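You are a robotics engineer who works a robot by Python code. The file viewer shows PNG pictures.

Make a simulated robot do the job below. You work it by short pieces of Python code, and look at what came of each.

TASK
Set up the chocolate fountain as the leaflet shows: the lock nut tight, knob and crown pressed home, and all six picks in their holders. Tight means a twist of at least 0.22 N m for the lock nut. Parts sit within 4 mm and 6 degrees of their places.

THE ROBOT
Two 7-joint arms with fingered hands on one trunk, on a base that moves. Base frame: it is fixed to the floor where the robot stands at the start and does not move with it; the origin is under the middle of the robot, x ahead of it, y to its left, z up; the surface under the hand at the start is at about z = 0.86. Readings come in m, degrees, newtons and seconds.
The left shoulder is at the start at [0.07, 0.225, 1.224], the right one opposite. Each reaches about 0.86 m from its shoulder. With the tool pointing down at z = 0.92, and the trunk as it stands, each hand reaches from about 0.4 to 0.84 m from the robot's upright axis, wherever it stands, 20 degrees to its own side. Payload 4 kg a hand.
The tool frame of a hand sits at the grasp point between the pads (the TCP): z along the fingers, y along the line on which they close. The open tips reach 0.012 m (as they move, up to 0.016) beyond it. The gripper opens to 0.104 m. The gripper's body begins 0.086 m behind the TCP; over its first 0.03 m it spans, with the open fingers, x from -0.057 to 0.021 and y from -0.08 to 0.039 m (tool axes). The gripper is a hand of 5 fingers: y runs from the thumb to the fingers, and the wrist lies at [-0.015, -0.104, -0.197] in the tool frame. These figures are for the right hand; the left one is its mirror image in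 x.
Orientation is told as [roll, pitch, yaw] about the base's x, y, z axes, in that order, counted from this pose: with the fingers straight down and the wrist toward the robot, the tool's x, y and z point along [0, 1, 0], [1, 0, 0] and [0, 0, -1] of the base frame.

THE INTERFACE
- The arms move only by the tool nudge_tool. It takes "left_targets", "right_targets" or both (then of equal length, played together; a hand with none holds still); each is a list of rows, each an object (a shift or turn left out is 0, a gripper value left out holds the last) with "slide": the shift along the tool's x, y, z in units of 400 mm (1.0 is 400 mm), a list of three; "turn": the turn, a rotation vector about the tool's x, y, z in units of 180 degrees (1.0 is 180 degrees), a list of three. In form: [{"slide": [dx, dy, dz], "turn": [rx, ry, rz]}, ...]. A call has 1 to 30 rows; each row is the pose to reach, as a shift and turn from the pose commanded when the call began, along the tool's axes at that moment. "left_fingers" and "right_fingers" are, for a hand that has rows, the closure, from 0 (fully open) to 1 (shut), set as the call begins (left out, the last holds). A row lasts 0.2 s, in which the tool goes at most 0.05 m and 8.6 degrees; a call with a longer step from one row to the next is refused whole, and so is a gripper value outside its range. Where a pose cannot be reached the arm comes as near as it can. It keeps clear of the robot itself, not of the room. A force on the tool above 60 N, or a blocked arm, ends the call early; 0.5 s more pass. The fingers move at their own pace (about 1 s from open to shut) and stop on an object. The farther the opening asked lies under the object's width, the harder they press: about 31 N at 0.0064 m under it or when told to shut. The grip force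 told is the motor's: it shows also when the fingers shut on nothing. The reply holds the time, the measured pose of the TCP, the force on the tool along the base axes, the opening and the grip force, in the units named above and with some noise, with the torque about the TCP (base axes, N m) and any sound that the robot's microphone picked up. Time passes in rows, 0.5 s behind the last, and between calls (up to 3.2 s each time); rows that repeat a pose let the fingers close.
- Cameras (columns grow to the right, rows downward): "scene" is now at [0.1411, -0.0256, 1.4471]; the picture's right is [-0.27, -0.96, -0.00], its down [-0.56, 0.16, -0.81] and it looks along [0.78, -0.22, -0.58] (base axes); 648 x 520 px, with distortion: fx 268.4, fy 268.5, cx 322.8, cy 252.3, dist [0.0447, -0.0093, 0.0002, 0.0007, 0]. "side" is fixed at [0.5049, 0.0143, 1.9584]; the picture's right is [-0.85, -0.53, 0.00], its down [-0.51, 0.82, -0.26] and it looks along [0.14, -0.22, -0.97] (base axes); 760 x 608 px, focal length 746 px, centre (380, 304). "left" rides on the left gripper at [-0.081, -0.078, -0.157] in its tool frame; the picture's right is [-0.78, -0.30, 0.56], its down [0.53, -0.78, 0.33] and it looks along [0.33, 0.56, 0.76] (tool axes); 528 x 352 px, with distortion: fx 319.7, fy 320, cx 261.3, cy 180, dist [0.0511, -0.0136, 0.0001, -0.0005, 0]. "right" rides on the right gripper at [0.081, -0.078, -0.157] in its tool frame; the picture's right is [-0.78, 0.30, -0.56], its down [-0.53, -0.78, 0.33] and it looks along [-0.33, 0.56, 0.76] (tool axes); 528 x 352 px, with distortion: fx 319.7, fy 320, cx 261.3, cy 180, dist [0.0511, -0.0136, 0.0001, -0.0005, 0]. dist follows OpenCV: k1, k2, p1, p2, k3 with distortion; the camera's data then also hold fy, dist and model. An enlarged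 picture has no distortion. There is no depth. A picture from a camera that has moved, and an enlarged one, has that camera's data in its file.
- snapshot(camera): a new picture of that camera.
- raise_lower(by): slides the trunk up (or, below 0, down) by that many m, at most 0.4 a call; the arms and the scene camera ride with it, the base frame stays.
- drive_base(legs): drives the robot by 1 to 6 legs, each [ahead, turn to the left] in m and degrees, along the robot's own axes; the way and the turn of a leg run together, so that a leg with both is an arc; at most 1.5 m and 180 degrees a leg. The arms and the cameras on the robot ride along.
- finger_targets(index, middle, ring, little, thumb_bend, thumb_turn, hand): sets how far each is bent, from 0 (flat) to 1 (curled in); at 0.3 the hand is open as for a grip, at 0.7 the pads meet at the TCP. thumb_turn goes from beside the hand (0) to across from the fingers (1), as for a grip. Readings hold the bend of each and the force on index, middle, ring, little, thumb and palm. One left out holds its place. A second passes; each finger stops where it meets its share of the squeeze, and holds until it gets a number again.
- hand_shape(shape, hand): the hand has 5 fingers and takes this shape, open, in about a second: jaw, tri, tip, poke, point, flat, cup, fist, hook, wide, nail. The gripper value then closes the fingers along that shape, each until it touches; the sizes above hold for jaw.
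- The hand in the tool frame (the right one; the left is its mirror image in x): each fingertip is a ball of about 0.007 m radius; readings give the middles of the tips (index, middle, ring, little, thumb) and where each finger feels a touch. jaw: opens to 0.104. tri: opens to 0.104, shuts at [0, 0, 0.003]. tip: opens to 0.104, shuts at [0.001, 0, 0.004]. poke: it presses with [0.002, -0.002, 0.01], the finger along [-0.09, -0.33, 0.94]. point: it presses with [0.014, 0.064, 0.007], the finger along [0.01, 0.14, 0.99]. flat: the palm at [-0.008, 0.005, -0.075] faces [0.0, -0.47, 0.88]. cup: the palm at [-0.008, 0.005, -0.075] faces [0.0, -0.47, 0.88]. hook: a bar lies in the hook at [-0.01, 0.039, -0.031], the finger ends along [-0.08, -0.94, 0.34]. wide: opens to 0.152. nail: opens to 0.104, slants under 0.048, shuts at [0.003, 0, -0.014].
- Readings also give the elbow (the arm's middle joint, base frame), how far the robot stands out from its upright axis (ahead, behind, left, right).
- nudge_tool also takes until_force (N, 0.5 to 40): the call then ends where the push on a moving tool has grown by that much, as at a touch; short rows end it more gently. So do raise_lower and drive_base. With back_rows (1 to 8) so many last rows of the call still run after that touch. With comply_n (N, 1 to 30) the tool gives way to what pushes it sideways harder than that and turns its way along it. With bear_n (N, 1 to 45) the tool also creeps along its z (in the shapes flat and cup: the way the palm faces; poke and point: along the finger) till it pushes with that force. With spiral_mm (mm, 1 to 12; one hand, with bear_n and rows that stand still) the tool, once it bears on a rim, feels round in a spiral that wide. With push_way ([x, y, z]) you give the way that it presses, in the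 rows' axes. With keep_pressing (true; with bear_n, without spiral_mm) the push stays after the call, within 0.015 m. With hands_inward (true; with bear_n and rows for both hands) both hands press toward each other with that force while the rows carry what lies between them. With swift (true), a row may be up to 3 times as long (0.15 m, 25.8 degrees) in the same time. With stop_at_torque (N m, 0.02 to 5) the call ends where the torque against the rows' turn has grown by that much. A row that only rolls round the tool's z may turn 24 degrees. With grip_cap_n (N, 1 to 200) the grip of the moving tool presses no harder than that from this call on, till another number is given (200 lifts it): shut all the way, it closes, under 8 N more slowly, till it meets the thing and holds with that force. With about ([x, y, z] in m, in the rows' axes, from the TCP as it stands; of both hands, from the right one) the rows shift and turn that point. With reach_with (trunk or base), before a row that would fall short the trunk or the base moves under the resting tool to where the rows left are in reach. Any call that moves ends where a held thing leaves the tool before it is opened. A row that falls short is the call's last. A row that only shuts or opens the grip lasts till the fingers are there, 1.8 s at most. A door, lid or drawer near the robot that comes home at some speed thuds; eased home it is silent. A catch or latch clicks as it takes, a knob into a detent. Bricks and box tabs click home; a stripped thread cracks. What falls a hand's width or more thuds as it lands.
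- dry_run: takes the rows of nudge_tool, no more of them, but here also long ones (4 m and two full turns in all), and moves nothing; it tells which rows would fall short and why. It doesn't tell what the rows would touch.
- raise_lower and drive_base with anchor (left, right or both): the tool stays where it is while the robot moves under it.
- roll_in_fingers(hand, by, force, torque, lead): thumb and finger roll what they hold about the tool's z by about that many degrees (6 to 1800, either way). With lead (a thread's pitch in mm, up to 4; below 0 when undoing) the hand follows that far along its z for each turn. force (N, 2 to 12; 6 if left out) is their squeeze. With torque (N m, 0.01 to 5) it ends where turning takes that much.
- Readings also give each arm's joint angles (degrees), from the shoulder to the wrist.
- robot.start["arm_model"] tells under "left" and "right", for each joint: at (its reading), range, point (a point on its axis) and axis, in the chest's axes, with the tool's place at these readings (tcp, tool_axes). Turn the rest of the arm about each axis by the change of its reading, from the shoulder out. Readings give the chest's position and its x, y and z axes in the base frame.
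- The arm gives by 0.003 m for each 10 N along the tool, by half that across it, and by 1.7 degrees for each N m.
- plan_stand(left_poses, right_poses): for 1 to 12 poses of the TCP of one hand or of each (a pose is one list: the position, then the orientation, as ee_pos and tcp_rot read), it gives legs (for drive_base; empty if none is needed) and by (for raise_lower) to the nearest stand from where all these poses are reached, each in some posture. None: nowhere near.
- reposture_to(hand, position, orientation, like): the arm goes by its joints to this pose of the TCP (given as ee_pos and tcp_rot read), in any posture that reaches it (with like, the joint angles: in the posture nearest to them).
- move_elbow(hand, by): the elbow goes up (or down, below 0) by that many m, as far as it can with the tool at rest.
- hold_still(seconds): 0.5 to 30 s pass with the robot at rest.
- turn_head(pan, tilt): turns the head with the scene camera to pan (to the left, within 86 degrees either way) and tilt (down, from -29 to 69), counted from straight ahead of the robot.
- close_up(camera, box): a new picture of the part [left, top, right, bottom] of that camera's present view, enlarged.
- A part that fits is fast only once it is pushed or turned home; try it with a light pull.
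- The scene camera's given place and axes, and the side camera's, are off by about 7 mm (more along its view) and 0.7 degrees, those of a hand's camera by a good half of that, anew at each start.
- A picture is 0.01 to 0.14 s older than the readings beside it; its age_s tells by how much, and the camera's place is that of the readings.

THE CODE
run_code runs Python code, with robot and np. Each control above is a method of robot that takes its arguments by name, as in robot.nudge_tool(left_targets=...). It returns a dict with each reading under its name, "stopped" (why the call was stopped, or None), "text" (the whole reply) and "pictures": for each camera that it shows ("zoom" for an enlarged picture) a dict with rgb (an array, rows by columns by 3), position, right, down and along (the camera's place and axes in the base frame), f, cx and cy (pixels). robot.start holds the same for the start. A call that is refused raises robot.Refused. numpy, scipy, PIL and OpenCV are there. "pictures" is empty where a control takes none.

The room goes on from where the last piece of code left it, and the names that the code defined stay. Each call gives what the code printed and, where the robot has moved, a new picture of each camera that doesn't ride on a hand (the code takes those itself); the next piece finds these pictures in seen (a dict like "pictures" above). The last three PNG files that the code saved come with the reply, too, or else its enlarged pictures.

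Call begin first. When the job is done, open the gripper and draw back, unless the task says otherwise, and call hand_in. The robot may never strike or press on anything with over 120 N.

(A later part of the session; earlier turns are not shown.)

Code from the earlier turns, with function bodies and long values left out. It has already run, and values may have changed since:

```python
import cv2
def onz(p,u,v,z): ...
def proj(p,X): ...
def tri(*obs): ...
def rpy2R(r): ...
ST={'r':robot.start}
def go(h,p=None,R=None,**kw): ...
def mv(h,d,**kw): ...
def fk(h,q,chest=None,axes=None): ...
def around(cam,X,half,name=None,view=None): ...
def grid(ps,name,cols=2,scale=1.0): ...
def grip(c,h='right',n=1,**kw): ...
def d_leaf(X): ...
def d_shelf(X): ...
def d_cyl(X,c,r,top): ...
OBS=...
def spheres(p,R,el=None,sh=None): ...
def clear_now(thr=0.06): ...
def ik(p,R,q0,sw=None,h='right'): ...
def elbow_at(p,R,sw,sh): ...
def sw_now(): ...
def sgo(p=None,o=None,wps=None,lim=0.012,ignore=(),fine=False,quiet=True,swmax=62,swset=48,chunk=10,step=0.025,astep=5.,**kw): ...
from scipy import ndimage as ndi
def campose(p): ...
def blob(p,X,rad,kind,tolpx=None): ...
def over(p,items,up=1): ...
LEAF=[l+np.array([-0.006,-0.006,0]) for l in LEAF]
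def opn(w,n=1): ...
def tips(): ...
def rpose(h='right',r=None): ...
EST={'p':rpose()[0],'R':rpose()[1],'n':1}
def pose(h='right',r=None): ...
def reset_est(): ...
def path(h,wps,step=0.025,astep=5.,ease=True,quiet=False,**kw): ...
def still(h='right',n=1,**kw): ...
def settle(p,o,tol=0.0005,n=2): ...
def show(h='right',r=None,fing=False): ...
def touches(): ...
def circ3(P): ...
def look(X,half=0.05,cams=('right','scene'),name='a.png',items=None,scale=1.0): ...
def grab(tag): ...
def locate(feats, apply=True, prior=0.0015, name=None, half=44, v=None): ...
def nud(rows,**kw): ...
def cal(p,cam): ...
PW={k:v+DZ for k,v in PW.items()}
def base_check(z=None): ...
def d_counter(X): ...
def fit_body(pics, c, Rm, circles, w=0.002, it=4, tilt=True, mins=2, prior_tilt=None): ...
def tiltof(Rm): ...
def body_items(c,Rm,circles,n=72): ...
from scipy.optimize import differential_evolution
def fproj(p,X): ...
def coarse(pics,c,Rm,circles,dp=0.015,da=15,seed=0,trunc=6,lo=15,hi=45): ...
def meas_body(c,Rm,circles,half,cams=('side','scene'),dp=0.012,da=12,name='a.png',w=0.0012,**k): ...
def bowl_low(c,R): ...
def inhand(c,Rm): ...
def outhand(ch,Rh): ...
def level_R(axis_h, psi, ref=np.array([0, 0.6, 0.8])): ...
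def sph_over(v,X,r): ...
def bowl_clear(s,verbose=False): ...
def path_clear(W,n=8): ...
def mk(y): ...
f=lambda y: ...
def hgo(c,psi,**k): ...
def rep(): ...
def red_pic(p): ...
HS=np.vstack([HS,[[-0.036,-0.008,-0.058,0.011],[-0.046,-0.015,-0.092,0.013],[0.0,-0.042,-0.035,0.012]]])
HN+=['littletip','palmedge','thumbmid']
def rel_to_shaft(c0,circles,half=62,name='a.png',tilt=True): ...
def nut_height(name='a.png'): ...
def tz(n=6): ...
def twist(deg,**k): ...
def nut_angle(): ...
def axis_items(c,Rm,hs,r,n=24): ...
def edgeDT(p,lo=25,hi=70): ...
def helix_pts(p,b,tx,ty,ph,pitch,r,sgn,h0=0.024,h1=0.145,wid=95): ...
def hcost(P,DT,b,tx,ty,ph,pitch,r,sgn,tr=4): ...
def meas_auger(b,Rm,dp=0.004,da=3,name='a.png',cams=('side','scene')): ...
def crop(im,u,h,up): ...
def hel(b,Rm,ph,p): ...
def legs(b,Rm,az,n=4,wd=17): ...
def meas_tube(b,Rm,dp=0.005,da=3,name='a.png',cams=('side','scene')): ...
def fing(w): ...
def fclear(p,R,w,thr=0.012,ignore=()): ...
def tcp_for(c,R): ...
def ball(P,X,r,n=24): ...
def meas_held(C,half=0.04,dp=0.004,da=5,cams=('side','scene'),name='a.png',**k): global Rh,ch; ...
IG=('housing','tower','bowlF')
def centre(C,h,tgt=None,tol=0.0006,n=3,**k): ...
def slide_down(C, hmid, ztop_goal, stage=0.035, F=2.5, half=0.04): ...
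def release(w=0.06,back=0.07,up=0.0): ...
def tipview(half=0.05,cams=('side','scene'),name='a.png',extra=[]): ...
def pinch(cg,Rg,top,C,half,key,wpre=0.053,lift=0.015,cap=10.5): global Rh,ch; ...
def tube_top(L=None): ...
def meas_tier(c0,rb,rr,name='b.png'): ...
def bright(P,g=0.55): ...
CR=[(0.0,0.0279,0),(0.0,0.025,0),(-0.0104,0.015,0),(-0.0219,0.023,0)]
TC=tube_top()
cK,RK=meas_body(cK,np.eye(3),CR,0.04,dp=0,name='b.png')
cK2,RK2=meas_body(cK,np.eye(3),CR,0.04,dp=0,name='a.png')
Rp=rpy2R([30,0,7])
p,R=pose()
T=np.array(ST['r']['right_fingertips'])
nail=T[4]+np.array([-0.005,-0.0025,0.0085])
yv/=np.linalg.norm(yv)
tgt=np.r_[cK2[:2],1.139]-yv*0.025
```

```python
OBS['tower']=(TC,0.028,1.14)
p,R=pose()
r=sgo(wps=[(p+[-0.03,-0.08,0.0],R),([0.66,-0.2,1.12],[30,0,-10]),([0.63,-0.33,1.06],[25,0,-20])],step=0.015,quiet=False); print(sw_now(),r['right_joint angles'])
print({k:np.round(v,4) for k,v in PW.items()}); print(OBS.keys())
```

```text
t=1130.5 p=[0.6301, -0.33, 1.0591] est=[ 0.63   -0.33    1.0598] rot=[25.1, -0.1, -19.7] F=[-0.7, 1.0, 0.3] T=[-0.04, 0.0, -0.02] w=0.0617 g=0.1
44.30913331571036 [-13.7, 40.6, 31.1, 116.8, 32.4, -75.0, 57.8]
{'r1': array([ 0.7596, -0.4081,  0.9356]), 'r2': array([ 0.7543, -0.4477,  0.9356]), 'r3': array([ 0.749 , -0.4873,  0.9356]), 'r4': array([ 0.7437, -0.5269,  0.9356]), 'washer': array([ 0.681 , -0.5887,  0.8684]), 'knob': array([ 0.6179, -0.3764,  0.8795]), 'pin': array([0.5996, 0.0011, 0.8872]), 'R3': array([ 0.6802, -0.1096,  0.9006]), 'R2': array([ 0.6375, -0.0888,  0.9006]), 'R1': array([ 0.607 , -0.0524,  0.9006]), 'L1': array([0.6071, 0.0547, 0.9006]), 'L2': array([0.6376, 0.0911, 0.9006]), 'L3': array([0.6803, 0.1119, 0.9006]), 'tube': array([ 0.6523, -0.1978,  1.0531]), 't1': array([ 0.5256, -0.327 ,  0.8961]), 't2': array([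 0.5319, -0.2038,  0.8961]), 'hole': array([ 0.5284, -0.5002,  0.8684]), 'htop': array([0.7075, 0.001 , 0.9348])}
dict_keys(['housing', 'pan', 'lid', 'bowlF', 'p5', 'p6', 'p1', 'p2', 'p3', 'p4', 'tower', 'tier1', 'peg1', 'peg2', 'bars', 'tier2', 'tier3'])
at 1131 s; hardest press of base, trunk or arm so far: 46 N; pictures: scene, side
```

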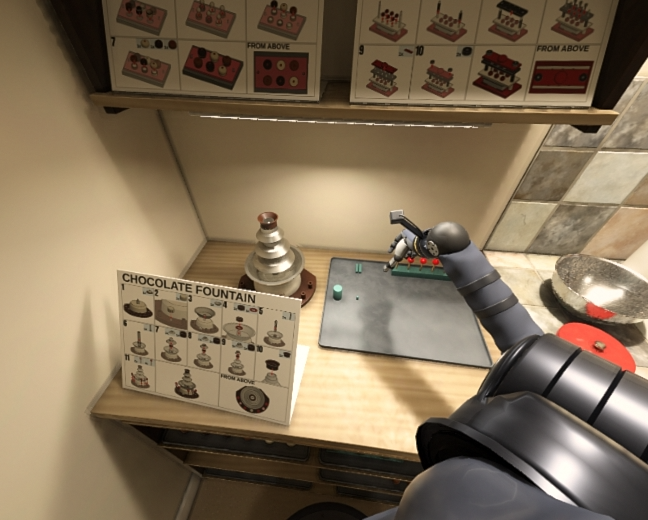

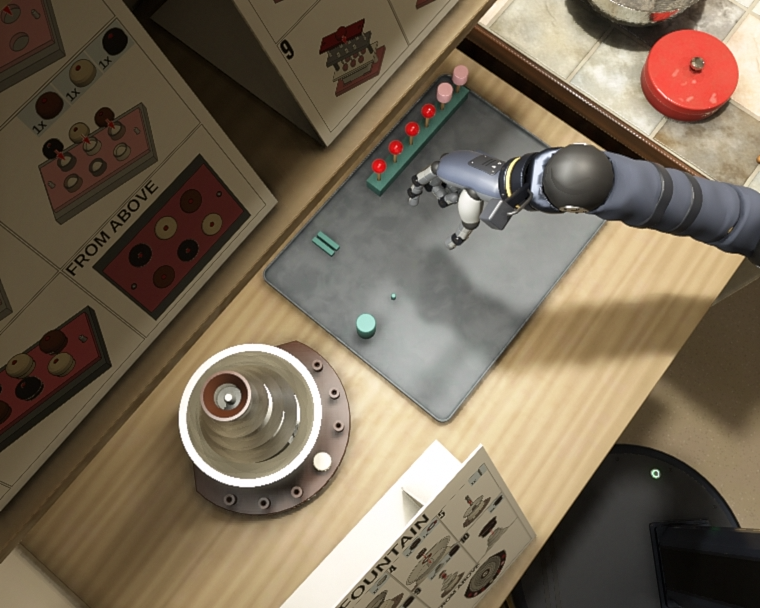

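```python
OBS['tier1']=(TC,0.064,0.992); OBS['tier1b']=(TC,0.048,1.002); OBS['tier2']=(TC,0.052,1.039); OBS['tier2b']=(TC,0.039,1.05); OBS['tier3']=(TC,0.04,1.087); OBS['tier3b']=(TC,0.03,1.098)
print(LEAF)
_,_,pts,_=fk('right',ST['r']['right_joint angles']); SH=pts[1]; print(SH)
TOW=['bowlF','tier1','tier1b','tier2','tier2b','tier3','tier3b','tower']
def score(hk,Rr,others,sh,w=0.03,zs=(0.948,0.978),sws=(25,45,65)):
    F=fing(w); S=np.array(list(F.values())); NF=list(F); res={}
    for z in zs:
        p=tcp_for(np.r_[PW[hk][:2],z],Rr)
        Xf=p+S[:,:3]@Rr.T; Xh=p+HS[:10,:3]@Rr.T; X=np.vstack([Xf,Xh]); rr=np.r_[S[:,3],HS[:10,3]]; N=NF+list(HN[:10]); small=np.r_[np.ones(len(NF)),np.zeros(10)]
        for n,d in [('leaf',d_leaf(X)),('shelf',d_shelf(X)),('counter',X[:,2]-0.88)]+[(k,d_cyl(X,*OBS[k])) for k in TOW]+[(k,d_cyl(X,PW[k][:2],0.0105,0.958)) for k in others]:
            d=(d-rr)*(1+small*0.8); i=np.argmin(d)
            if n not in res or d[i]<res[n][0]: res[n]=(d[i],N[i])
    best=None
    for sw in sws:
        p=tcp_for(np.r_[PW[hk][:2],zs[0]],Rr); el,dd=elbow_at(p,Rr,sw,sh); X,rr,N=spheres(p,Rr,el,sh); X=X[len(HS):]; rr=rr[len(HS):]
        d=min((d_leaf(X)-rr).min(),min((d_cyl(X,*OBS[k])-rr).min() for k in TOW))
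        if best is None or d>best[0]: best=(d,f'sw{sw}')
    res['arm']=best
    k=min(res,key=lambda k:res[k][0]); return res[k][0],k,res[k][1],dd
order=['L3','L2','L1','R1','R2','R3']; SR={}
for i,hk in enumerate(order):
    out=[]
    for yaw in range(-60,131,10):
        for roll in range(-50,61,10):
            for pitch in (-10,0,10,20,30):
                s=score(hk,rpy2R([roll,pitch,yaw]),order[:i],SH); out.append((round(s[0],4),[roll,pitch,yaw],s[1],s[2],round(s[3],3)))
    out.sort(key=lambda t:-t[0]); SR[hk]=out; print(hk)
    for pm in (0,10,30):
        for lim in (0.62,0.70):
            o=[t for t in out if abs(t[1][1])<=pm and t[4]<=lim][:2]; print('  ',pm,lim,o)
```

```text
[array([ 0.2905, -0.0736,  0.858 ]), array([0.377, 0.339, 0.858]), array([0.525, 0.305, 1.12 ]), array([ 0.4385, -0.1073,  1.12  ])]
[ 0.1534 -0.3154  1.3472]
L3
   0 0.62 [(np.float64(0.0113), [-10, 0, 30], 'arm', 'sw65', np.float64(0.613)), (np.float64(0.0074), [-10, 0, 40], 'bowlF', 'ttip', np.float64(0.608))]
   0 0.7 [(np.float64(0.0113), [-10, 0, 30], 'arm', 'sw65', np.float64(0.613)), (np.float64(0.0102), [-10, 0, 20], 'arm', 'sw65', np.float64(0.622))]
   10 0.62 [(np.float64(0.0113), [-10, 0, 30], 'arm', 'sw65', np.float64(0.613)), (np.float64(0.0074), [-10, 0, 40], 'bowlF', 'ttip', np.float64(0.608))]
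   10 0.7 [(np.float64(0.0213), [-20, 10, 20], 'bowlF', 'rPIP', np.float64(0.663)), (np.float64(0.0146), [-20, 10, 30], 'bowlF', 'ttip', np.float64(0.651))]
   30 0.62 [(np.float64(0.0113), [-10, 0, 30], 'arm', 'sw65', np.float64(0.613)), (np.float64(0.0074), [-10, 0, 40], 'bowlF', 'ttip', np.float64(0.608))]
   30 0.7 [(np.float64(0.0213), [-20, 10, 20], 'bowlF', 'rPIP', np.float64(0.663)), (np.float64(0.0189), [-20, 20, 20], 'bowlF', 'rPIP', np.float64(0.693))]
L2
   0 0.62 [(np.float64(0.0055), [0, 0, 50], 'tier1', 'lDIP', np.float64(0.569)), (np.float64(0.0032), [0, 0, 40], 'tier1', 'lPIP', np.float64(0.565))]
   0 0.7 [(np.float64(0.0055), [0, 0, 50], 'tier1', 'lDIP', np.float64(0.569)), (np.float64(0.0032), [0, 0, 40], 'tier1', 'lPIP', np.float64(0.565))]
   10 0.62 [(np.float64(0.0084), [0, 10, 60], 'bowlF', 'tIP', np.float64(0.604)), (np.float64(0.0055), [0, 0, 50], 'tier1', 'lDIP', np.float64(0.569))]
   10 0.7 [(np.float64(0.0084), [0, 10, 60], 'bowlF', 'tIP', np.float64(0.604)), (np.float64(0.0055), [0, 0, 50], 'tier1', 'lDIP', np.float64(0.569))]
   30 0.62 [(np.float64(0.0084), [0, 10, 60], 'bowlF', 'tIP', np.float64(0.604)), (np.float64(0.0055), [0, 0, 50], 'tier1', 'lDIP', np.float64(0.569))]
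   30 0.7 [(np.float64(0.0084), [0, 10, 60], 'bowlF', 'tIP', np.float64(0.604)), (np.float64(0.0067), [-10, 20, 60], 'L3', 'mPIP', np.float64(0.623))]
L1
   0 0.62 [(np.float64(0.0053), [-10, 0, 90], 'bowlF', 'ttip', np.float64(0.546)), (np.float64(0.0041), [0, 0, 70], 'tier1', 'lDIP', np.float64(0.546))]
   0 0.7 [(np.float64(0.0053), [-10, 0, 90], 'bowlF', 'ttip', np.float64(0.546)), (np.float64(0.0041), [0, 0, 70], 'tier1', 'lDIP', np.float64(0.546))]
   10 0.62 [(np.float64(0.0078), [0, 10, 80], 'bowlF', 'rPIP', np.float64(0.577)), (np.float64(0.0054), [-10, -10, 90], 'bowlF', 'ttip', np.float64(0.539))]
   10 0.7 [(np.float64(0.0078), [0, 10, 80], 'bowlF', 'rPIP', np.float64(0.577)), (np.float64(0.0054), [-10, -10, 90], 'bowlF', 'ttip', np.float64(0.539))]
   30 0.62 [(np.float64(0.0078), [0, 10, 80], 'bowlF', 'rPIP', np.float64(0.577)), (np.float64(0.0054), [-10, -10, 90], 'bowlF', 'ttip', np.float64(0.539))]
   30 0.7 [(np.float64(0.0078), [0, 10, 80], 'bowlF', 'rPIP', np.float64(0.577)), (np.float64(0.0054), [-10, -10, 90], 'bowlF', 'ttip', np.float64(0.539))]
R1
   0 0.62 [(np.float64(0.0241), [-50, 0, 120], 'bowlF', 'ttip', np.float64(0.471)), (np.float64(0.0239), [-40, 0, 120], 'bowlF', 'ttip', np.float64(0.482))]
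   0 0.7 [(np.float64(0.0241), [-50, 0, 120], 'bowlF', 'ttip', np.float64(0.471)), (np.float64(0.0239), [-40, 0, 120], 'bowlF', 'ttip', np.float64(0.482))]
   10 0.62 [(np.float64(0.0241), [-50, 0, 120], 'bowlF', 'ttip', np.float64(0.471)), (np.float64(0.024), [-50, -10, 120], 'bowlF', 'ttip', np.float64(0.488))]
   10 0.7 [(np.float64(0.0241), [-50, 0, 120], 'bowlF', 'ttip', np.float64(0.471)), (np.float64(0.024), [-50, -10, 120], 'bowlF', 'ttip', np.float64(0.488))]
   30 0.62 [(np.float64(0.0241), [-50, 0, 120], 'bowlF', 'ttip', np.float64(0.471)), (np.float64(0.024), [-50, -10, 120], 'bowlF', 'ttip', np.float64(0.488))]
   30 0.7 [(np.float64(0.0241), [-50, 0, 120], 'bowlF', 'ttip', np.float64(0.471)), (np.float64(0.024), [-50, -10, 120], 'bowlF', 'ttip', np.float64(0.488))]
R2
   0 0.62 [(np.float64(0.0166), [60, 0, -30], 'R1', 'ttip', np.float64(0.452)), (np.float64(0.0165), [50, 0, -30], 'R1', 'ttip', np.float64(0.443))]
   0 0.7 [(np.float64(0.0166), [60, 0, -30], 'R1', 'ttip', np.float64(0.452)), (np.float64(0.0165), [50, 0, -30], 'R1', 'ttip', np.float64(0.443))]
   10 0.62 [(np.float64(0.0171), [50, 10, -30], 'R1', 'ttip', np.float64(0.443)), (np.float64(0.0171), [60, 10, -30], 'R1', 'ttip', np.float64(0.448))]
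   10 0.7 [(np.float64(0.0171), [50, 10, -30], 'R1', 'ttip', np.float64(0.443)), (np.float64(0.0171), [60, 10, -30], 'R1', 'ttip', np.float64(0.448))]
   30 0.62 [(np.float64(0.0192), [20, 30, -30], 'bowlF', 'itip', np.float64(0.506)), (np.float64(0.0191), [30, 30, -30], 'bowlF', 'itip', np.float64(0.486))]
   30 0.7 [(np.float64(0.0192), [20, 30, -30], 'bowlF', 'itip', np.float64(0.506)), (np.float64(0.0191), [30, 30, -30], 'bowlF', 'itip', np.float64(0.486))]
R3
   0 0.62 [(np.float64(0.016), [10, 0, 0], 'bowlF', 'itip', np.float64(0.495)), (np.float64(0.0158), [20, 0, 0], 'bowlF', 'itip', np.float64(0.49))]
   0 0.7 [(np.float64(0.016), [10, 0, 0], 'bowlF', 'itip', np.float64(0.495)), (np.float64(0.0158), [20, 0, 0], 'bowlF', 'itip', np.float64(0.49))]
   10 0.62 [(np.float64(0.016), [10, 0, 0], 'bowlF', 'itip', np.float64(0.495)), (np.float64(0.016), [10, 10, 0], 'bowlF', 'itip', np.float64(0.52))]
   10 0.7 [(np.float64(0.016), [10, 0, 0], 'bowlF', 'itip', np.float64(0.495)), (np.float64(0.016), [10, 10, 0], 'bowlF', 'itip', np.float64(0.52))]
   30 0.62 [(np.float64(0.02), [20, 30, -10], 'R2', 'ttip', np.float64(0.561)), (np.float64(0.02), [30, 30, -10], 'R2', 'ttip', np.float64(0.548))]
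   30 0.7 [(np.float64(0.02), [20, 30, -10], 'R2', 'ttip', np.float64(0.561)), (np.float64(0.02), [30, 30, -10], 'R2', 'ttip', np.float64(0.548))]
at 1131 s; hardest press of base, trunk or arm so far: 46 N; pictures: none, as the robot has not moved
```

```python
PROF={'bowl':[(0.060,0.939),(0.088,0.971),(0.0945,0.971),(0.0945,0.968),(0.066,0.934),(0.07,0.88)],
't1':[(0.0236,0.971),(0.0236,1.006),(0.048,1.0),(0.064,0.987),(0.061,0.987)],
't2':[(0.0236,1.0),(0.0236,1.054),(0.039,1.0477),(0.052,1.0347),(0.049,1.0347)],
't3':[(0.0236,1.05),(0.0236,1.102),(0.03,1.096),(0.04,1.083),(0.037,1.083)],'cr':[(0.0236,1.1),(0.0236,1.132),(0.028,1.139),(0.0,1.139)]}
SEG=[(k,np.array(v[i]),np.array(v[i+1])) for k,v in PROF.items() for i in range(len(v)-1)]
SA=np.array([s[1] for s in SEG]); SB=np.array([s[2] for s in SEG]); SN=[s[0] for s in SEG]
def d_tower(X):
    Q=np.c_[np.hypot(X[:,0]-0.7076,X[:,1]-0.0005),X[:,2]]; u=SB-SA
    t=np.clip(((Q[:,None]-SA)*u).sum(2)/(u*u).sum(1),0,1); D=np.linalg.norm(Q[:,None]-(SA+t[...,None]*u),axis=2)
    return D.min(1),D.argmin(1)
def allsph(w):
    F=fing(w); F['imid']=tuple((np.array(F['iDIP'])+F['iPIP'])/2); F['tmid']=(0,(F['tIP'][1]+F['tMCP'][1])/2,-0.033,0.009)
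    F['rmid']=(-0.0285,0.016,-0.0325,0.0078); F['lmid']=(-0.0435,0.01,-0.0435,0.0075); F['ltip']=(-0.036,-0.0087,-0.061,0.008); F['lprox']=(-0.046,0.02,-0.06,0.009)
    S=np.vstack([np.array(list(F.values())),HS[:10]]); S[len(F),3]=0.043
    return S,list(F)+list(HN[:10]),np.r_[np.full(len(F),1.6),np.ones(10)]
def clr(p,Rr,w,others,sh=None,sws=(45,),hz=0.958):
    S,N,W=allsph(w); X=p+S[:,:3]@Rr.T; res={}
    dt,it=d_tower(X)
    for n,d in [('leaf',d_leaf(X)),('shelf',d_shelf(X)),('plate',X[:,2]-0.90),('tow',dt)]+[(k,d_cyl(X,PW[k][:2],0.0105,hz)) for k in others]:
        d=d-S[:,3]; i=np.argmin(d*W); res[n]=(d[i]*W[i],d[i],N[i]+('/'+SN[it[i]] if n=='tow' else ''))
    if sh is not None:
        best=None
        for sw in sws:
            el,dd=elbow_at(p,Rr,sw,sh); wv=X[N.index('wrist')]; s=np.linspace(0,1,12)[:,None]; A=np.vstack([el+(wv-el)*s,sh+(el-sh)*s]); rr=np.r_[np.linspace(0.055,0.043,12),np.full(12,0.06)]
            d=min((d_leaf(A)-rr).min(),(d_tower(A)[0]-rr).min())
            if best is None or d>best[0]: best=(d,d,f'sw{sw}')
        res['arm']=best; res['reach']=((0.632-dd)*1.5,0.632-dd,'')
    return res
def score2(hk,o,others,sh,w=0.028,zs=(0.948,0.962,0.978),sws=(55,)):
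    Rr=rpy2R(o); out={}
    for z in zs:
        for k,v in clr(tcp_for(np.r_[PW[hk][:2],z],Rr),Rr,w,others,sh,sws).items():
            if k not in out or v[0]<out[k][0]: out[k]=v
    return min(v[0] for v in out.values()),out
def fmt(out,thr=0.035): return {k:(round(float(v[1]),4),v[2]) for k,v in out.items() if v[1]<thr}
for i,hk in enumerate(order[:4]):
    pm=8 if hk in('L2','R2') else 25
    for fam,yb in (('A',(0,135)),('B',(-70,20))):
        if fam=='B' and hk!='R1': continue
        s=differential_evolution(lambda o:-score2(hk,o,order[:i],SH)[0],[(-55,60),(-pm,pm),yb],popsize=10,maxiter=30,seed=0,polish=False,tol=1e-3)
        print(hk,fam,s.x.round(1),round(-s.fun,4),fmt(score2(hk,s.x,order[:i],SH)[1]))
```

```text
L3 A [-10.1   2.3  27.1] 0.0157 {'leaf': (0.0301, 'camera'), 'tow': (0.0098, 'rmid/bowl'), 'arm': (0.0158, 'sw55'), 'reach': (0.0105, '')}
L2 A [-4.9  7.8 57.5] 0.0111 {'leaf': (0.0111, 'camera'), 'tow': (0.0069, 'ttip/bowl'), 'L3': (0.0085, 'mPIP'), 'arm': (0.0255, 'sw55')}
L1 A [-11.3 -24.9  81.2] 0.0108 {'leaf': (0.0109, 'camera'), 'plate': (0.0314, 'ttip'), 'tow': (0.0068, 'mDIP/bowl'), 'L2': (0.0145, 'itip')}
R1 A [-25.9  -1.1 118.3] 0.0224 {'tow': (0.014, 'itip/bowl')}
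R1 B [ 10.6  15.1 -62.4] 0.0208 {'plate': (0.0344, 'itip'), 'tow': (0.013, 'ttip/bowl'), 'arm': (0.0212, 'sw55')}
at 1131 s; hardest press of base, trunk or arm so far: 46 N; pictures: none, as the robot has not moved
```

```python
ZS=(0.948,0.962,0.978,1.0,1.025,1.05); PL={}
q0=ST['r']['right_joint angles']
for i,hk in enumerate(order):
    pm=6 if hk in('L2','R2') else 12
    yb=(0,110) if hk[0]=='L' else (-70,20)
    s=differential_evolution(lambda o:-score2(hk,o,order[:i],SH,w=0.027,zs=ZS,sws=(65,))[0],[(-40,50),(-pm,pm),yb],popsize=8,maxiter=25,seed=1,polish=False,tol=1e-3)
    o=s.x.round(0); PL[hk]=o; R=rpy2R(o); q,e=ik(tcp_for(np.r_[PW[hk][:2],0.95],R),R,q0,sw=65)
    print(hk,o,round(-s.fun,4),fmt(score2(hk,o,order[:i],SH,w=0.027,zs=ZS,sws=(65,))[1]),q.round(0),round(e,4))
t=np.linspace(0,1,15)[:,None]; E=LEAF[3]+(LEAF[2]-LEAF[3])*t; E2=LEAF[3]+(LEAF[0]-LEAF[3])*t
A=around('side',np.array([0.5,0.04,1.05]),125); B=around('scene',np.array([0.5,0.04,1.05]),90)
grid([over(A,[E,E2]),over(B,[E,E2])],'a.png')
```

```text
L3 [-12.  -0.  24.] 0.0178 {'leaf': (0.0245, 'camera'), 'tow': (0.0108, 'rPIP/bowl'), 'arm': (0.0179, 'sw65'), 'reach': (0.0116, '')} [ 64.   8. -68.  37.  25. -60.  46.] 0.0
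L2 [-4.  6. 58.] 0.011 {'leaf': (0.0118, 'camera'), 'tow': (0.0067, 'rmid/bowl'), 'L3': (0.0095, 'mPIP')} [ 60.  22. -64.  56.  52. -55.   6.] 0.0
L1 [-3. -2. 80.] 0.0116 {'leaf': (0.0133, 'camera'), 'tow': (0.0109, 'palm2/t2'), 'L2': (0.0119, 'iDIP')} [ 51.  34. -58.  70.  69. -49. -22.] 0.0
R1 [  2.   5. -62.] 0.0216 {'tow': (0.0134, 'tIP/bowl'), 'arm': (0.0237, 'sw65')} [  55.   26.  -64.   70.   34. -108.  132.] 0.0
R2 [ 47.   0. -29.] 0.017 {'leaf': (0.0287, 'wrist'), 'tow': (0.0106, 'itip/bowl'), 'R1': (0.0106, 'ttip'), 'arm': (0.0287, 'sw65')} [ 16.  47. -40. 101.  -9. -57. 136.] 0.0
R3 [45.  0. -5.] 0.017 {'tow': (0.0106, 'itip/bowl'), 'R2': (0.0106, 'ttip')} [ 14.  49. -25.  87.  31. -29.  82.] 0.0
at 1131 s; hardest press of base, trunk or arm so far: 46 N; pictures: a.png
```

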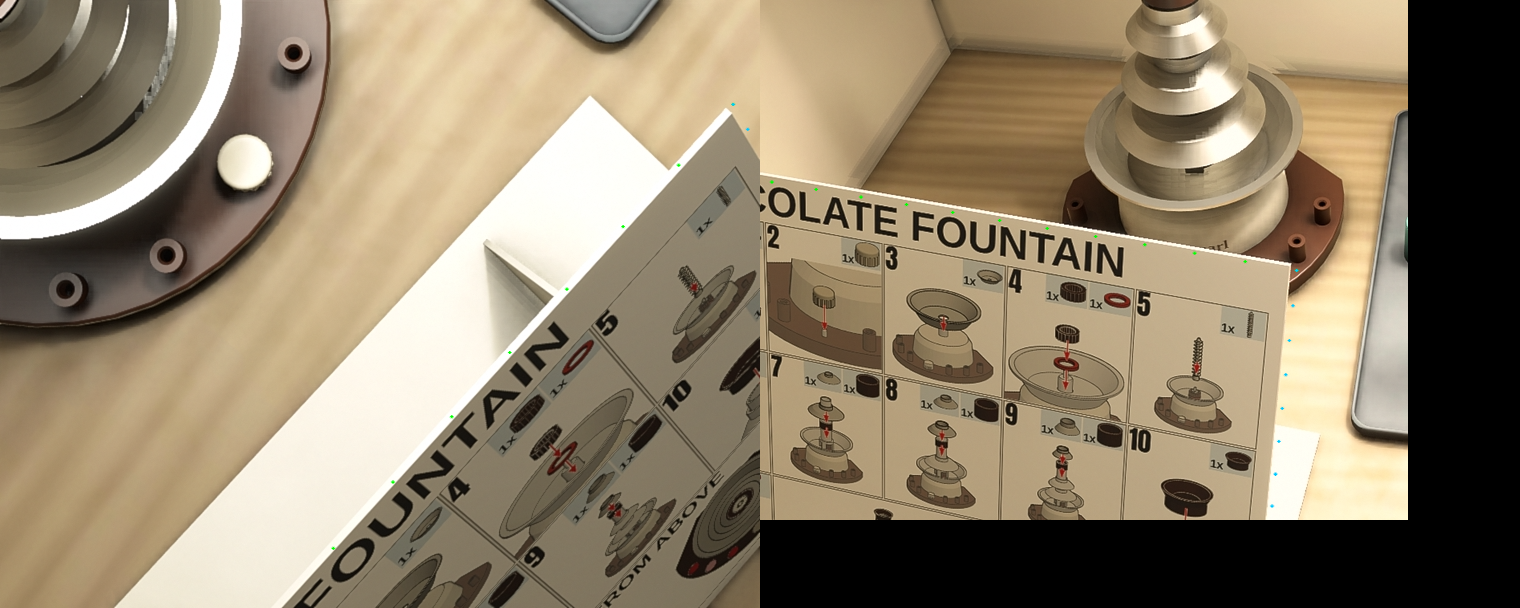

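```python
X,e=tri((A,729,109),(B,1290-760,264)); print(X,e)
X2=onz(A,275,606,X[2]); X3=onz(B,3,174,X[2]); print(X2,X3)
u=(X3-X)/np.linalg.norm(X3-X); u2=(X2-X)/np.linalg.norm(X2-X); print(u,u2)
LEAF[3]=X; LEAF[2]=X+u2*0.42
def head_red(X,cams=('side','scene'),P=None):
    obs=[]; P=P or [around(c,X+[0,0,-0.015],44) for c in cams]
    for p in P:
        b=blob(p,X,0.0100,'red')
        if b: obs.append((p,*b[1]))
    if len(obs)<2: return None,obs
    return tri(*obs)
for k in ('r1','r2','r3','r4'): print(k,head_red(PW[k]))
```

```text
[ 0.4391 -0.1042  1.1246] [0.0001 0.0001]
[0.4888 0.1248 1.1246] [0.5084 0.2207 1.1246]
[0.2087 0.978  0.    ] [0.2121 0.9772 0.    ]
r1 (None, [({'position': array([0.5037, 0.0157, 1.9624]), 'right': array([-0.851 , -0.5251,  0.0064]), 'down': array([-0.508 ,  0.8201, -0.2633]), 'along': array([ 0.1331, -0.2273, -0.9647]), 'f': 6445.8, 'cx': 390.4, 'cy': 1457.8, 'age_s': 0.058, 'rgb': array([[[182, 167, 139],
        [181, 167, 138],
        [180, 166, 136],
        ...,
        [ 90, 132, 115],
        [ 93, 135, 118],
        [ 93, 134, 117]],

       [[183, 168, 140],
        [181, 166, 137],
        [182, 168, 139],
        ...,
        [ 91, 133, 116],
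        [ 92, 134, 117],
        [ 93, 135, 118]],

       [[184, 169, 140],
        [184, 169, 141],
        [183, 169, 140],
        ...,
        [ 91, 132, 115],
        [ 91, 133, 116],
        [ 93, 134, 118]],

       ...,

       [[111, 113, 107],
        [112, 113, 108],
        [113, 116, 110],
        ...,
        [118, 121, 115],
        [119, 121, 116],
        [118, 120, 115]],

       [[115, 115, 109],
        [114, 115, 110],
        [114, 115, 110],
        ...,
        [119, 121, 116],
        [118, 121, 116],
        [119, 121, 117]],

       [[117, 117, 110],
        [116, 117, 111],
        [116, 117, 112],
        ...,
        [118, 120, 116],
        [120, 122, 118],
        [120, 122, 118]]], shape=(608, 760, 3), dtype=uint8), 'cal': 'side'}, np.float64(381.5919050008363), np.float64(268.29336009366114))])
r2 (None, [({'position': array([0.5037, 0.0157, 1.9624]), 'right': array([-0.851 , -0.5251,  0.0064]), 'down': array([-0.508 ,  0.8201, -0.2633]), 'along': array([ 0.1331, -0.2273, -0.9647]), 'f': 6445.8, 'cx': 247.0, 'cy': 1617.6, 'age_s': 0.058, 'rgb': array([[[184, 168, 140],
        [182, 167, 138],
        [181, 166, 137],
        ...,
        [ 87, 123, 106],
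        [ 87, 124, 107],
        [ 86, 124, 107]],

       [[184, 169, 140],
        [183, 167, 138],
        [183, 168, 138],
        ...,
        [ 84, 121, 106],
        [ 86, 123, 107],
        [ 86, 124, 107]],

       [[186, 170, 141],
        [185, 170, 140],
        [184, 170, 140],
        ...,
        [ 84, 121, 106],
        [ 85, 123, 107],
        [ 85, 123, 106]],

       ...,

       [[115, 114, 110],
        [115, 116, 112],
        [116, 117, 112],
        ...,
        [ 88,  89,  89],
        [ 87,  88,  87],
        [ 87,  88,  86]],

       [[117, 117, 113],
        [117, 118, 114],
        [117, 119, 114],
        ...,
        [ 90,  91,  91],
        [ 91,  92,  91],
        [ 92,  92,  92]],

       [[119, 119, 116],
        [118, 119, 115],
        [118, 119, 115],
        ...,
        [ 94,  93,  94],
        [ 92,  92,  92],
        [ 92,  92,  92]]], shape=(608, 760, 3), dtype=uint8), 'cal': 'side'}, np.float64(382.82535378357767), np.float64(266.94119142445555))])
r3 (array([ 0.7489, -0.4877,  0.9344]), array([0.0001, 0.0001]))
r4 (array([ 0.7435, -0.5272,  0.9346]), array([0.0001, 0.0001]))
at 1131 s; hardest press of base, trunk or arm so far: 46 N; pictures: 1788_zoom.png, 1790_zoom.png, 1792_zoom.png
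```

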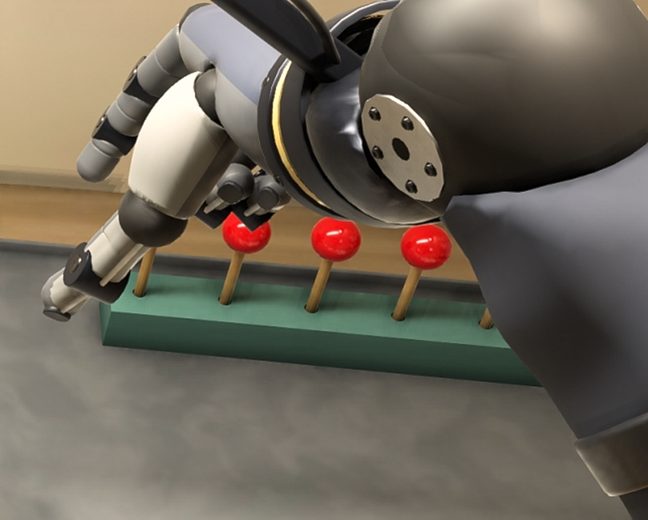

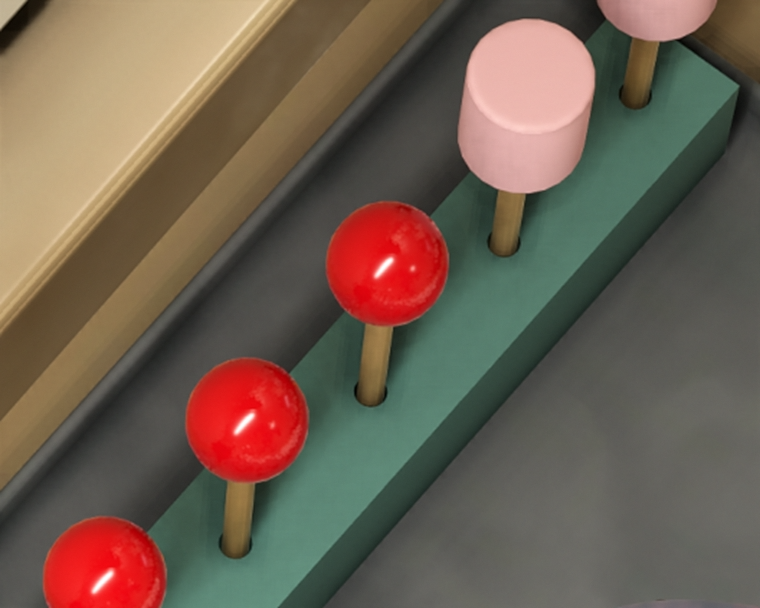

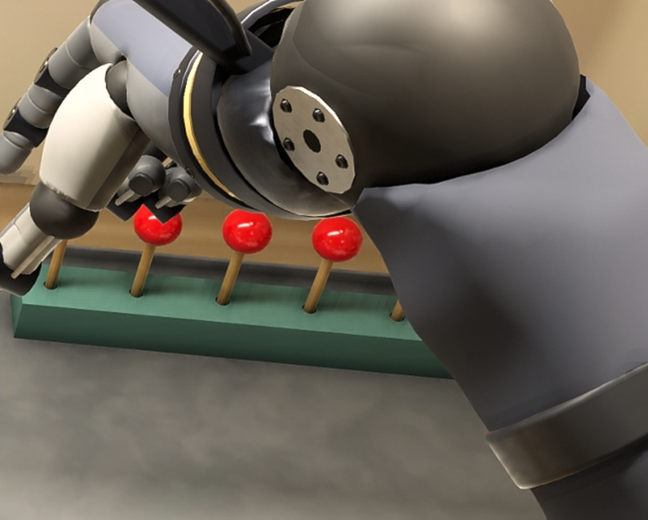

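```python
for i,k in enumerate(('r1','r2','r3','r4')): PW[k]=np.array([0.7489+(2-i)*0.0053,-0.4876+(2-i)*0.0396,0.9345])
for i,hk in enumerate(order[:3]):
    pm=6 if hk in('L2','R2') else 12
    s=differential_evolution(lambda o:-score2(hk,o,order[:i],SH,w=0.028,zs=ZS,sws=(70,))[0],[(-40,50),(-pm,pm),(0,110)],popsize=8,maxiter=25,seed=1,polish=False,tol=1e-3)
    o=s.x.round(0); PL[hk]=o; print(hk,o,round(-s.fun,4),fmt(score2(hk,o,order[:i],SH,w=0.028,zs=ZS,sws=(70,))[1]))
opn(0.038)
hc=PW['r1']; Rg=rpy2R([PL['L3'][0],PL['L3'][1],-7.6]); cg=hc+[0,0,0.0005]
print(fclear(tcp_for(cg,Rg),Rg,0.038,thr=0.03,ignore=('p1',)))
r=sgo(wps=[([0.70,-0.39,1.02],[5,0,-12]),(tcp_for(cg,Rg)+[0,0,0.03],Rg)],quiet=False); print(sw_now(),clear_now(),r['right_joint angles'])
L=tipview(0.04,cams=('side','scene','right'))
```

```text
L3 [-12.  -0.  24.] 0.0177 {'leaf': (0.0245, 'camera'), 'tow': (0.0108, 'rPIP/bowl'), 'arm': (0.0178, 'sw70'), 'reach': (0.0116, '')}
L2 [-4.  6. 58.] 0.011 {'leaf': (0.0115, 'camera'), 'tow': (0.0067, 'rmid/bowl'), 'L3': (0.0095, 'mPIP')}
L1 [-5. -6. 82.] 0.0115 {'leaf': (0.0117, 'camera'), 'tow': (0.007, 'tIP/bowl'), 'L2': (0.0136, 'iDIP')}
{'p2': (0.0246, 'rDIP')}
t=1135.0 p=[0.7582, -0.407, 0.9668] est=[ 0.7593 -0.4075  0.9681] rot=[-12.0, 0.1, -7.5] F=[0.3, -0.4, -1.1] T=[-0.02, 0.0, 0.02] w=0.0372 g=0.1
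56.36232384796354 {'p1': (0.053, 'thumbmid'), 'p2': (0.057, 'ringf')} [18.1, 52.7, -5.8, 72.6, 21.9, -67.7, 33.4]
at 1135 s; hardest press of base, trunk or arm so far: 46 N; pictures: scene, side, a.png
```

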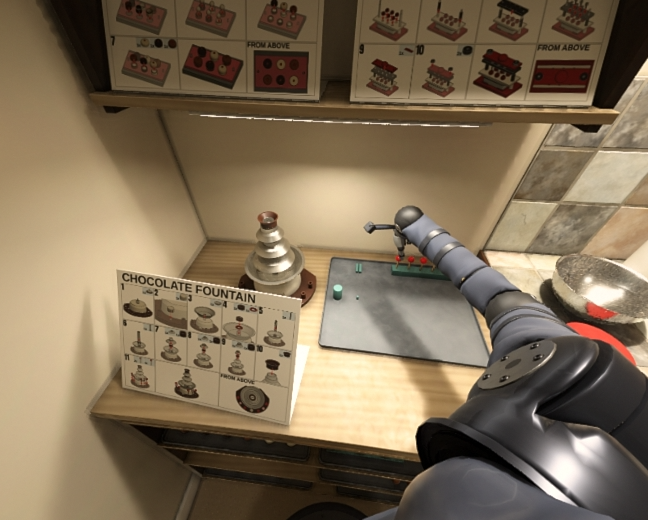

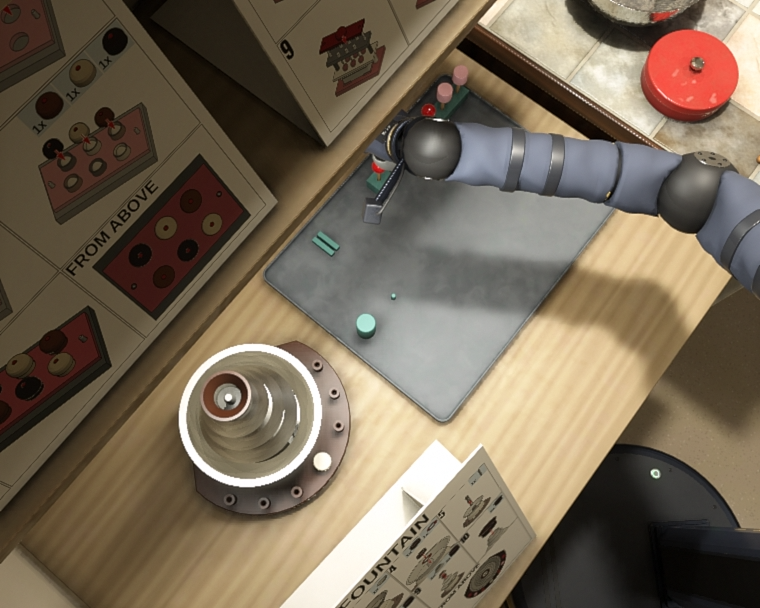

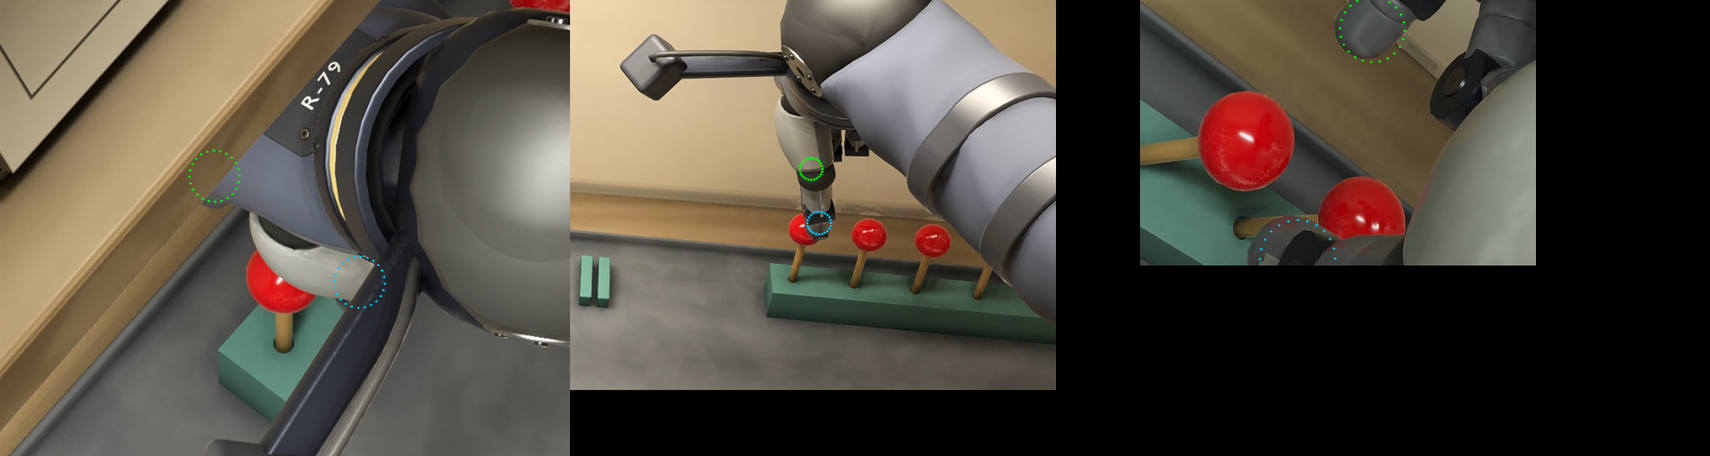

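```python
def sphere_fit(P,X,rad=0.0108,w=0.003):
    # fits the silhouette of the red head in one picture; returns the ray to its centre
    g=P['rgb'].astype(np.float32); g=cv2.GaussianBlur(g[...,0]-np.maximum(g[...,1],g[...,2]),(0,0),1.0)
    o=campose(P)[0]; d=X-o; D=np.linalg.norm(d); d/=D; a=np.cross(d,[0,0,1]); a/=np.linalg.norm(a); b=np.cross(d,a)
    t=np.linspace(0,2*np.pi,72,endpoint=False)[:,None]; ring=np.cos(t)*a+np.sin(t)*b
    def samp(Y): u=proj(P,Y); return ndi.map_coordinates(g,[u[:,1],u[:,0]],order=1,mode='nearest')
    def cost(y,e=0.0005):
        c=X+y[0]*a+y[1]*b; return -np.clip(samp(c+ring*(y[2]-e))-samp(c+ring*(y[2]+e)),-20,70).mean()
    s=differential_evolution(cost,[(-w,w),(-w,w),(rad-0.0006,rad+0.0006)],popsize=14,maxiter=40,seed=0,tol=1e-4,polish=False)
    y=s.x; return X+y[0]*a+y[1]*b,y[2],-s.fun
def hand_off(X,half=60):
    P=around('right',X,half); Y,r_,q=sphere_fit(P,X,w=0.005); o=campose(P)[0]; Z=o+(Y-o)*(X[2]-o[2])/(Y[2]-o[2]); print('   head seen at',Z-X,'perp',Y-X,round(r_,4),round(q,1)); return Z-X,Y-X
dz_,dp_=hand_off(hc)
r=go('right',tcp_for(cg,Rg)+[0,0,0.018],Rg,step=0.004,quiet=True); dz_,dp_=hand_off(hc); show()
```

```text
head seen at [ 0.0013 -0.0006  0.    ] perp [ 0.0011 -0.0002  0.0005] 0.0106 70.0
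   head seen at [ 0.0013 -0.0005  0.    ] perp [ 0.0011 -0.0001  0.0005] 0.0105 70.0
t=1136.3 p=[0.7595, -0.4078, 0.9556] est=[ 0.7596 -0.4077  0.9563] rot=[-11.9, 0.1, -7.6] F=[-0.5, 0.8, 0.2] T=[0.04, 0.01, 0.04] w=0.0372 g=0.2
at 1136 s; hardest press of base, trunk or arm so far: 46 N; pictures: scene, side, 1804_zoom.png, 1807_zoom.png
```

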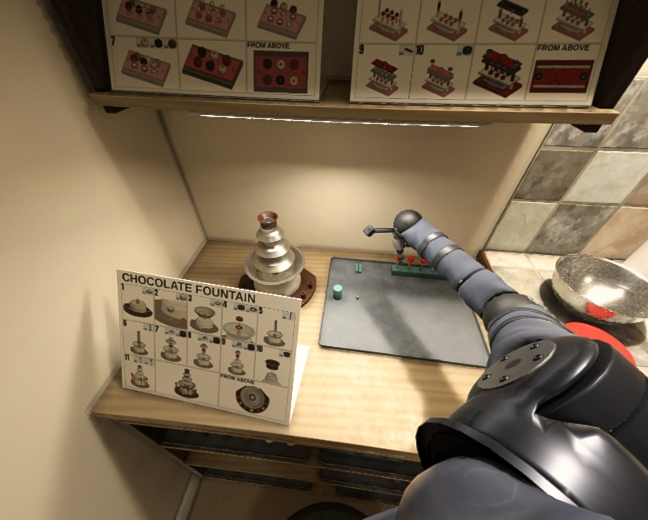

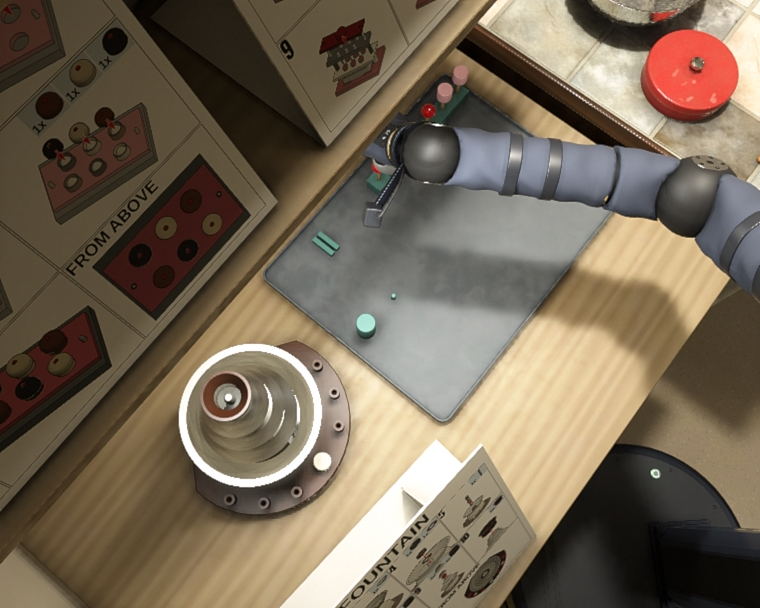

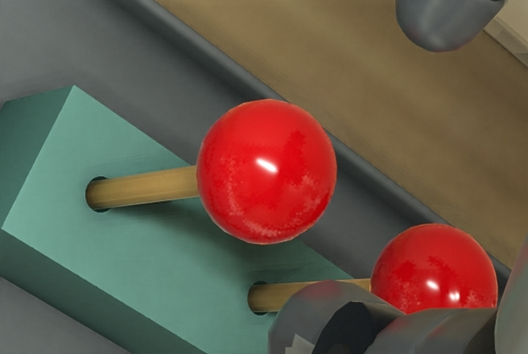

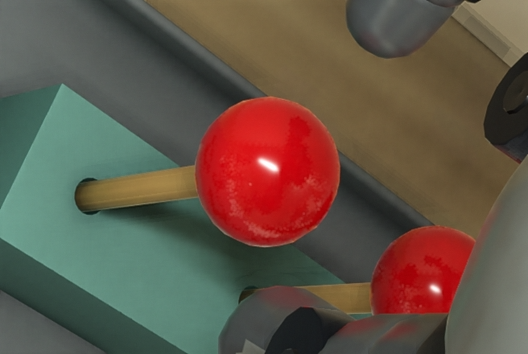

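```python
EST['p']=EST['p']-dz_*0.6; EST['n']=30
tg=tcp_for(cg,Rg)+Rg[:,1]*0.0005
r=go('right',tg,Rg,step=0.003,until_force=2,quiet=True); show(fing=True)
dz_,dp_=hand_off(hc)
opn(0.028); show(fing=True)
L=tipview(0.035,cams=('scene','right'),name='b.png')
grip(1.0,n=3,grip_cap_n=3); show(fing=True)
grip(1.0,n=2,grip_cap_n=6); show(fing=True)
dz_,dp_=hand_off(hc)
L=tipview(0.035,cams=('scene','right'),name='a.png')
```

```text
t=1138.5 p=[0.7623, -0.4086, 0.9377] est=[ 0.7602 -0.4078  0.9384] rot=[-12.0, 0.1, -7.6] F=[0.0, 0.6, -0.5] T=[0.02, 0.02, 0.0] w=0.0372 g=0.0
   ff [0.1, 0.0, 0.1, 0.1, 0.1, 0.0] tips [[0.0002, 0.0256, 0.0038], [-0.0088, -0.0039, -0.0465], [-0.0003, -0.0264, 0.0032]]
   head seen at [-0.0006  0.0005  0.    ] perp [-0.0005  0.0002 -0.0004] 0.0105 69.4
t=1139.6 p=[0.7623, -0.4086, 0.9377] est=[ 0.7602 -0.4078  0.9384] rot=[-12.0, 0.1, -7.6] F=[-0.1, 0.3, 0.0] T=[0.0, -0.01, -0.02] w=0.0246 g=0.1
   ff [0.0, 0.0, 0.1, 0.0, 0.1, 0.0] tips [[0.0, 0.0193, 0.0039], [-0.0095, -0.0041, -0.0484], [0.0009, -0.0197, 0.0034]]
   >> right_mean force: [0.15, 0.21, 0.21]
t=1140.9 p=[0.7623, -0.4085, 0.9381] est=[ 0.7602 -0.4078  0.9384] rot=[-12.0, 0.0, -7.6] F=[-0.2, -0.1, 0.5] T=[-0.01, -0.01, 0.03] w=0.0149 g=3.2
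   ff [3.8, 0.1, 0.0, 0.0, 3.6, 0.0] tips [[0.0, 0.0152, 0.0036], [-0.0094, -0.0043, -0.0521], [0.0002, -0.0165, 0.003]]
   >> right_mean force: [-0.04, 0.05, 0.35] | right_touch: [[-0.0002, 0.009, 0.0061], -, -, -, [0.0008, -0.011, 0.0051]]
t=1141.8 p=[0.7613, -0.4074, 0.9389] est=[ 0.7602 -0.4078  0.9384] rot=[-12.0, 0.1, -7.6] F=[0.3, 0.2, 0.3] T=[0.02, -0.03, 0.01] w=0.0139 g=5.9
   ff [6.3, 0.0, 0.0, 0.0, 6.2, 0.0] tips [[0.0009, 0.0137, 0.0042], [-0.008, -0.0039, -0.0569], [0.0014, -0.0156, 0.0028]]
   >> right_mean force: [0.08, 0.08, 1.12] | right_touch: [[0.0012, 0.0102, 0.0061], -, -, -, [0.0001, -0.0103, 0.0039]]
   head seen at [-0.0006 -0.0005  0.    ] perp [-0.0006 -0.0004  0.0001] 0.0104 52.9
at 1142 s; hardest press of base, trunk or arm so far: 46 N; pictures: scene, side, b.png, a.png
```

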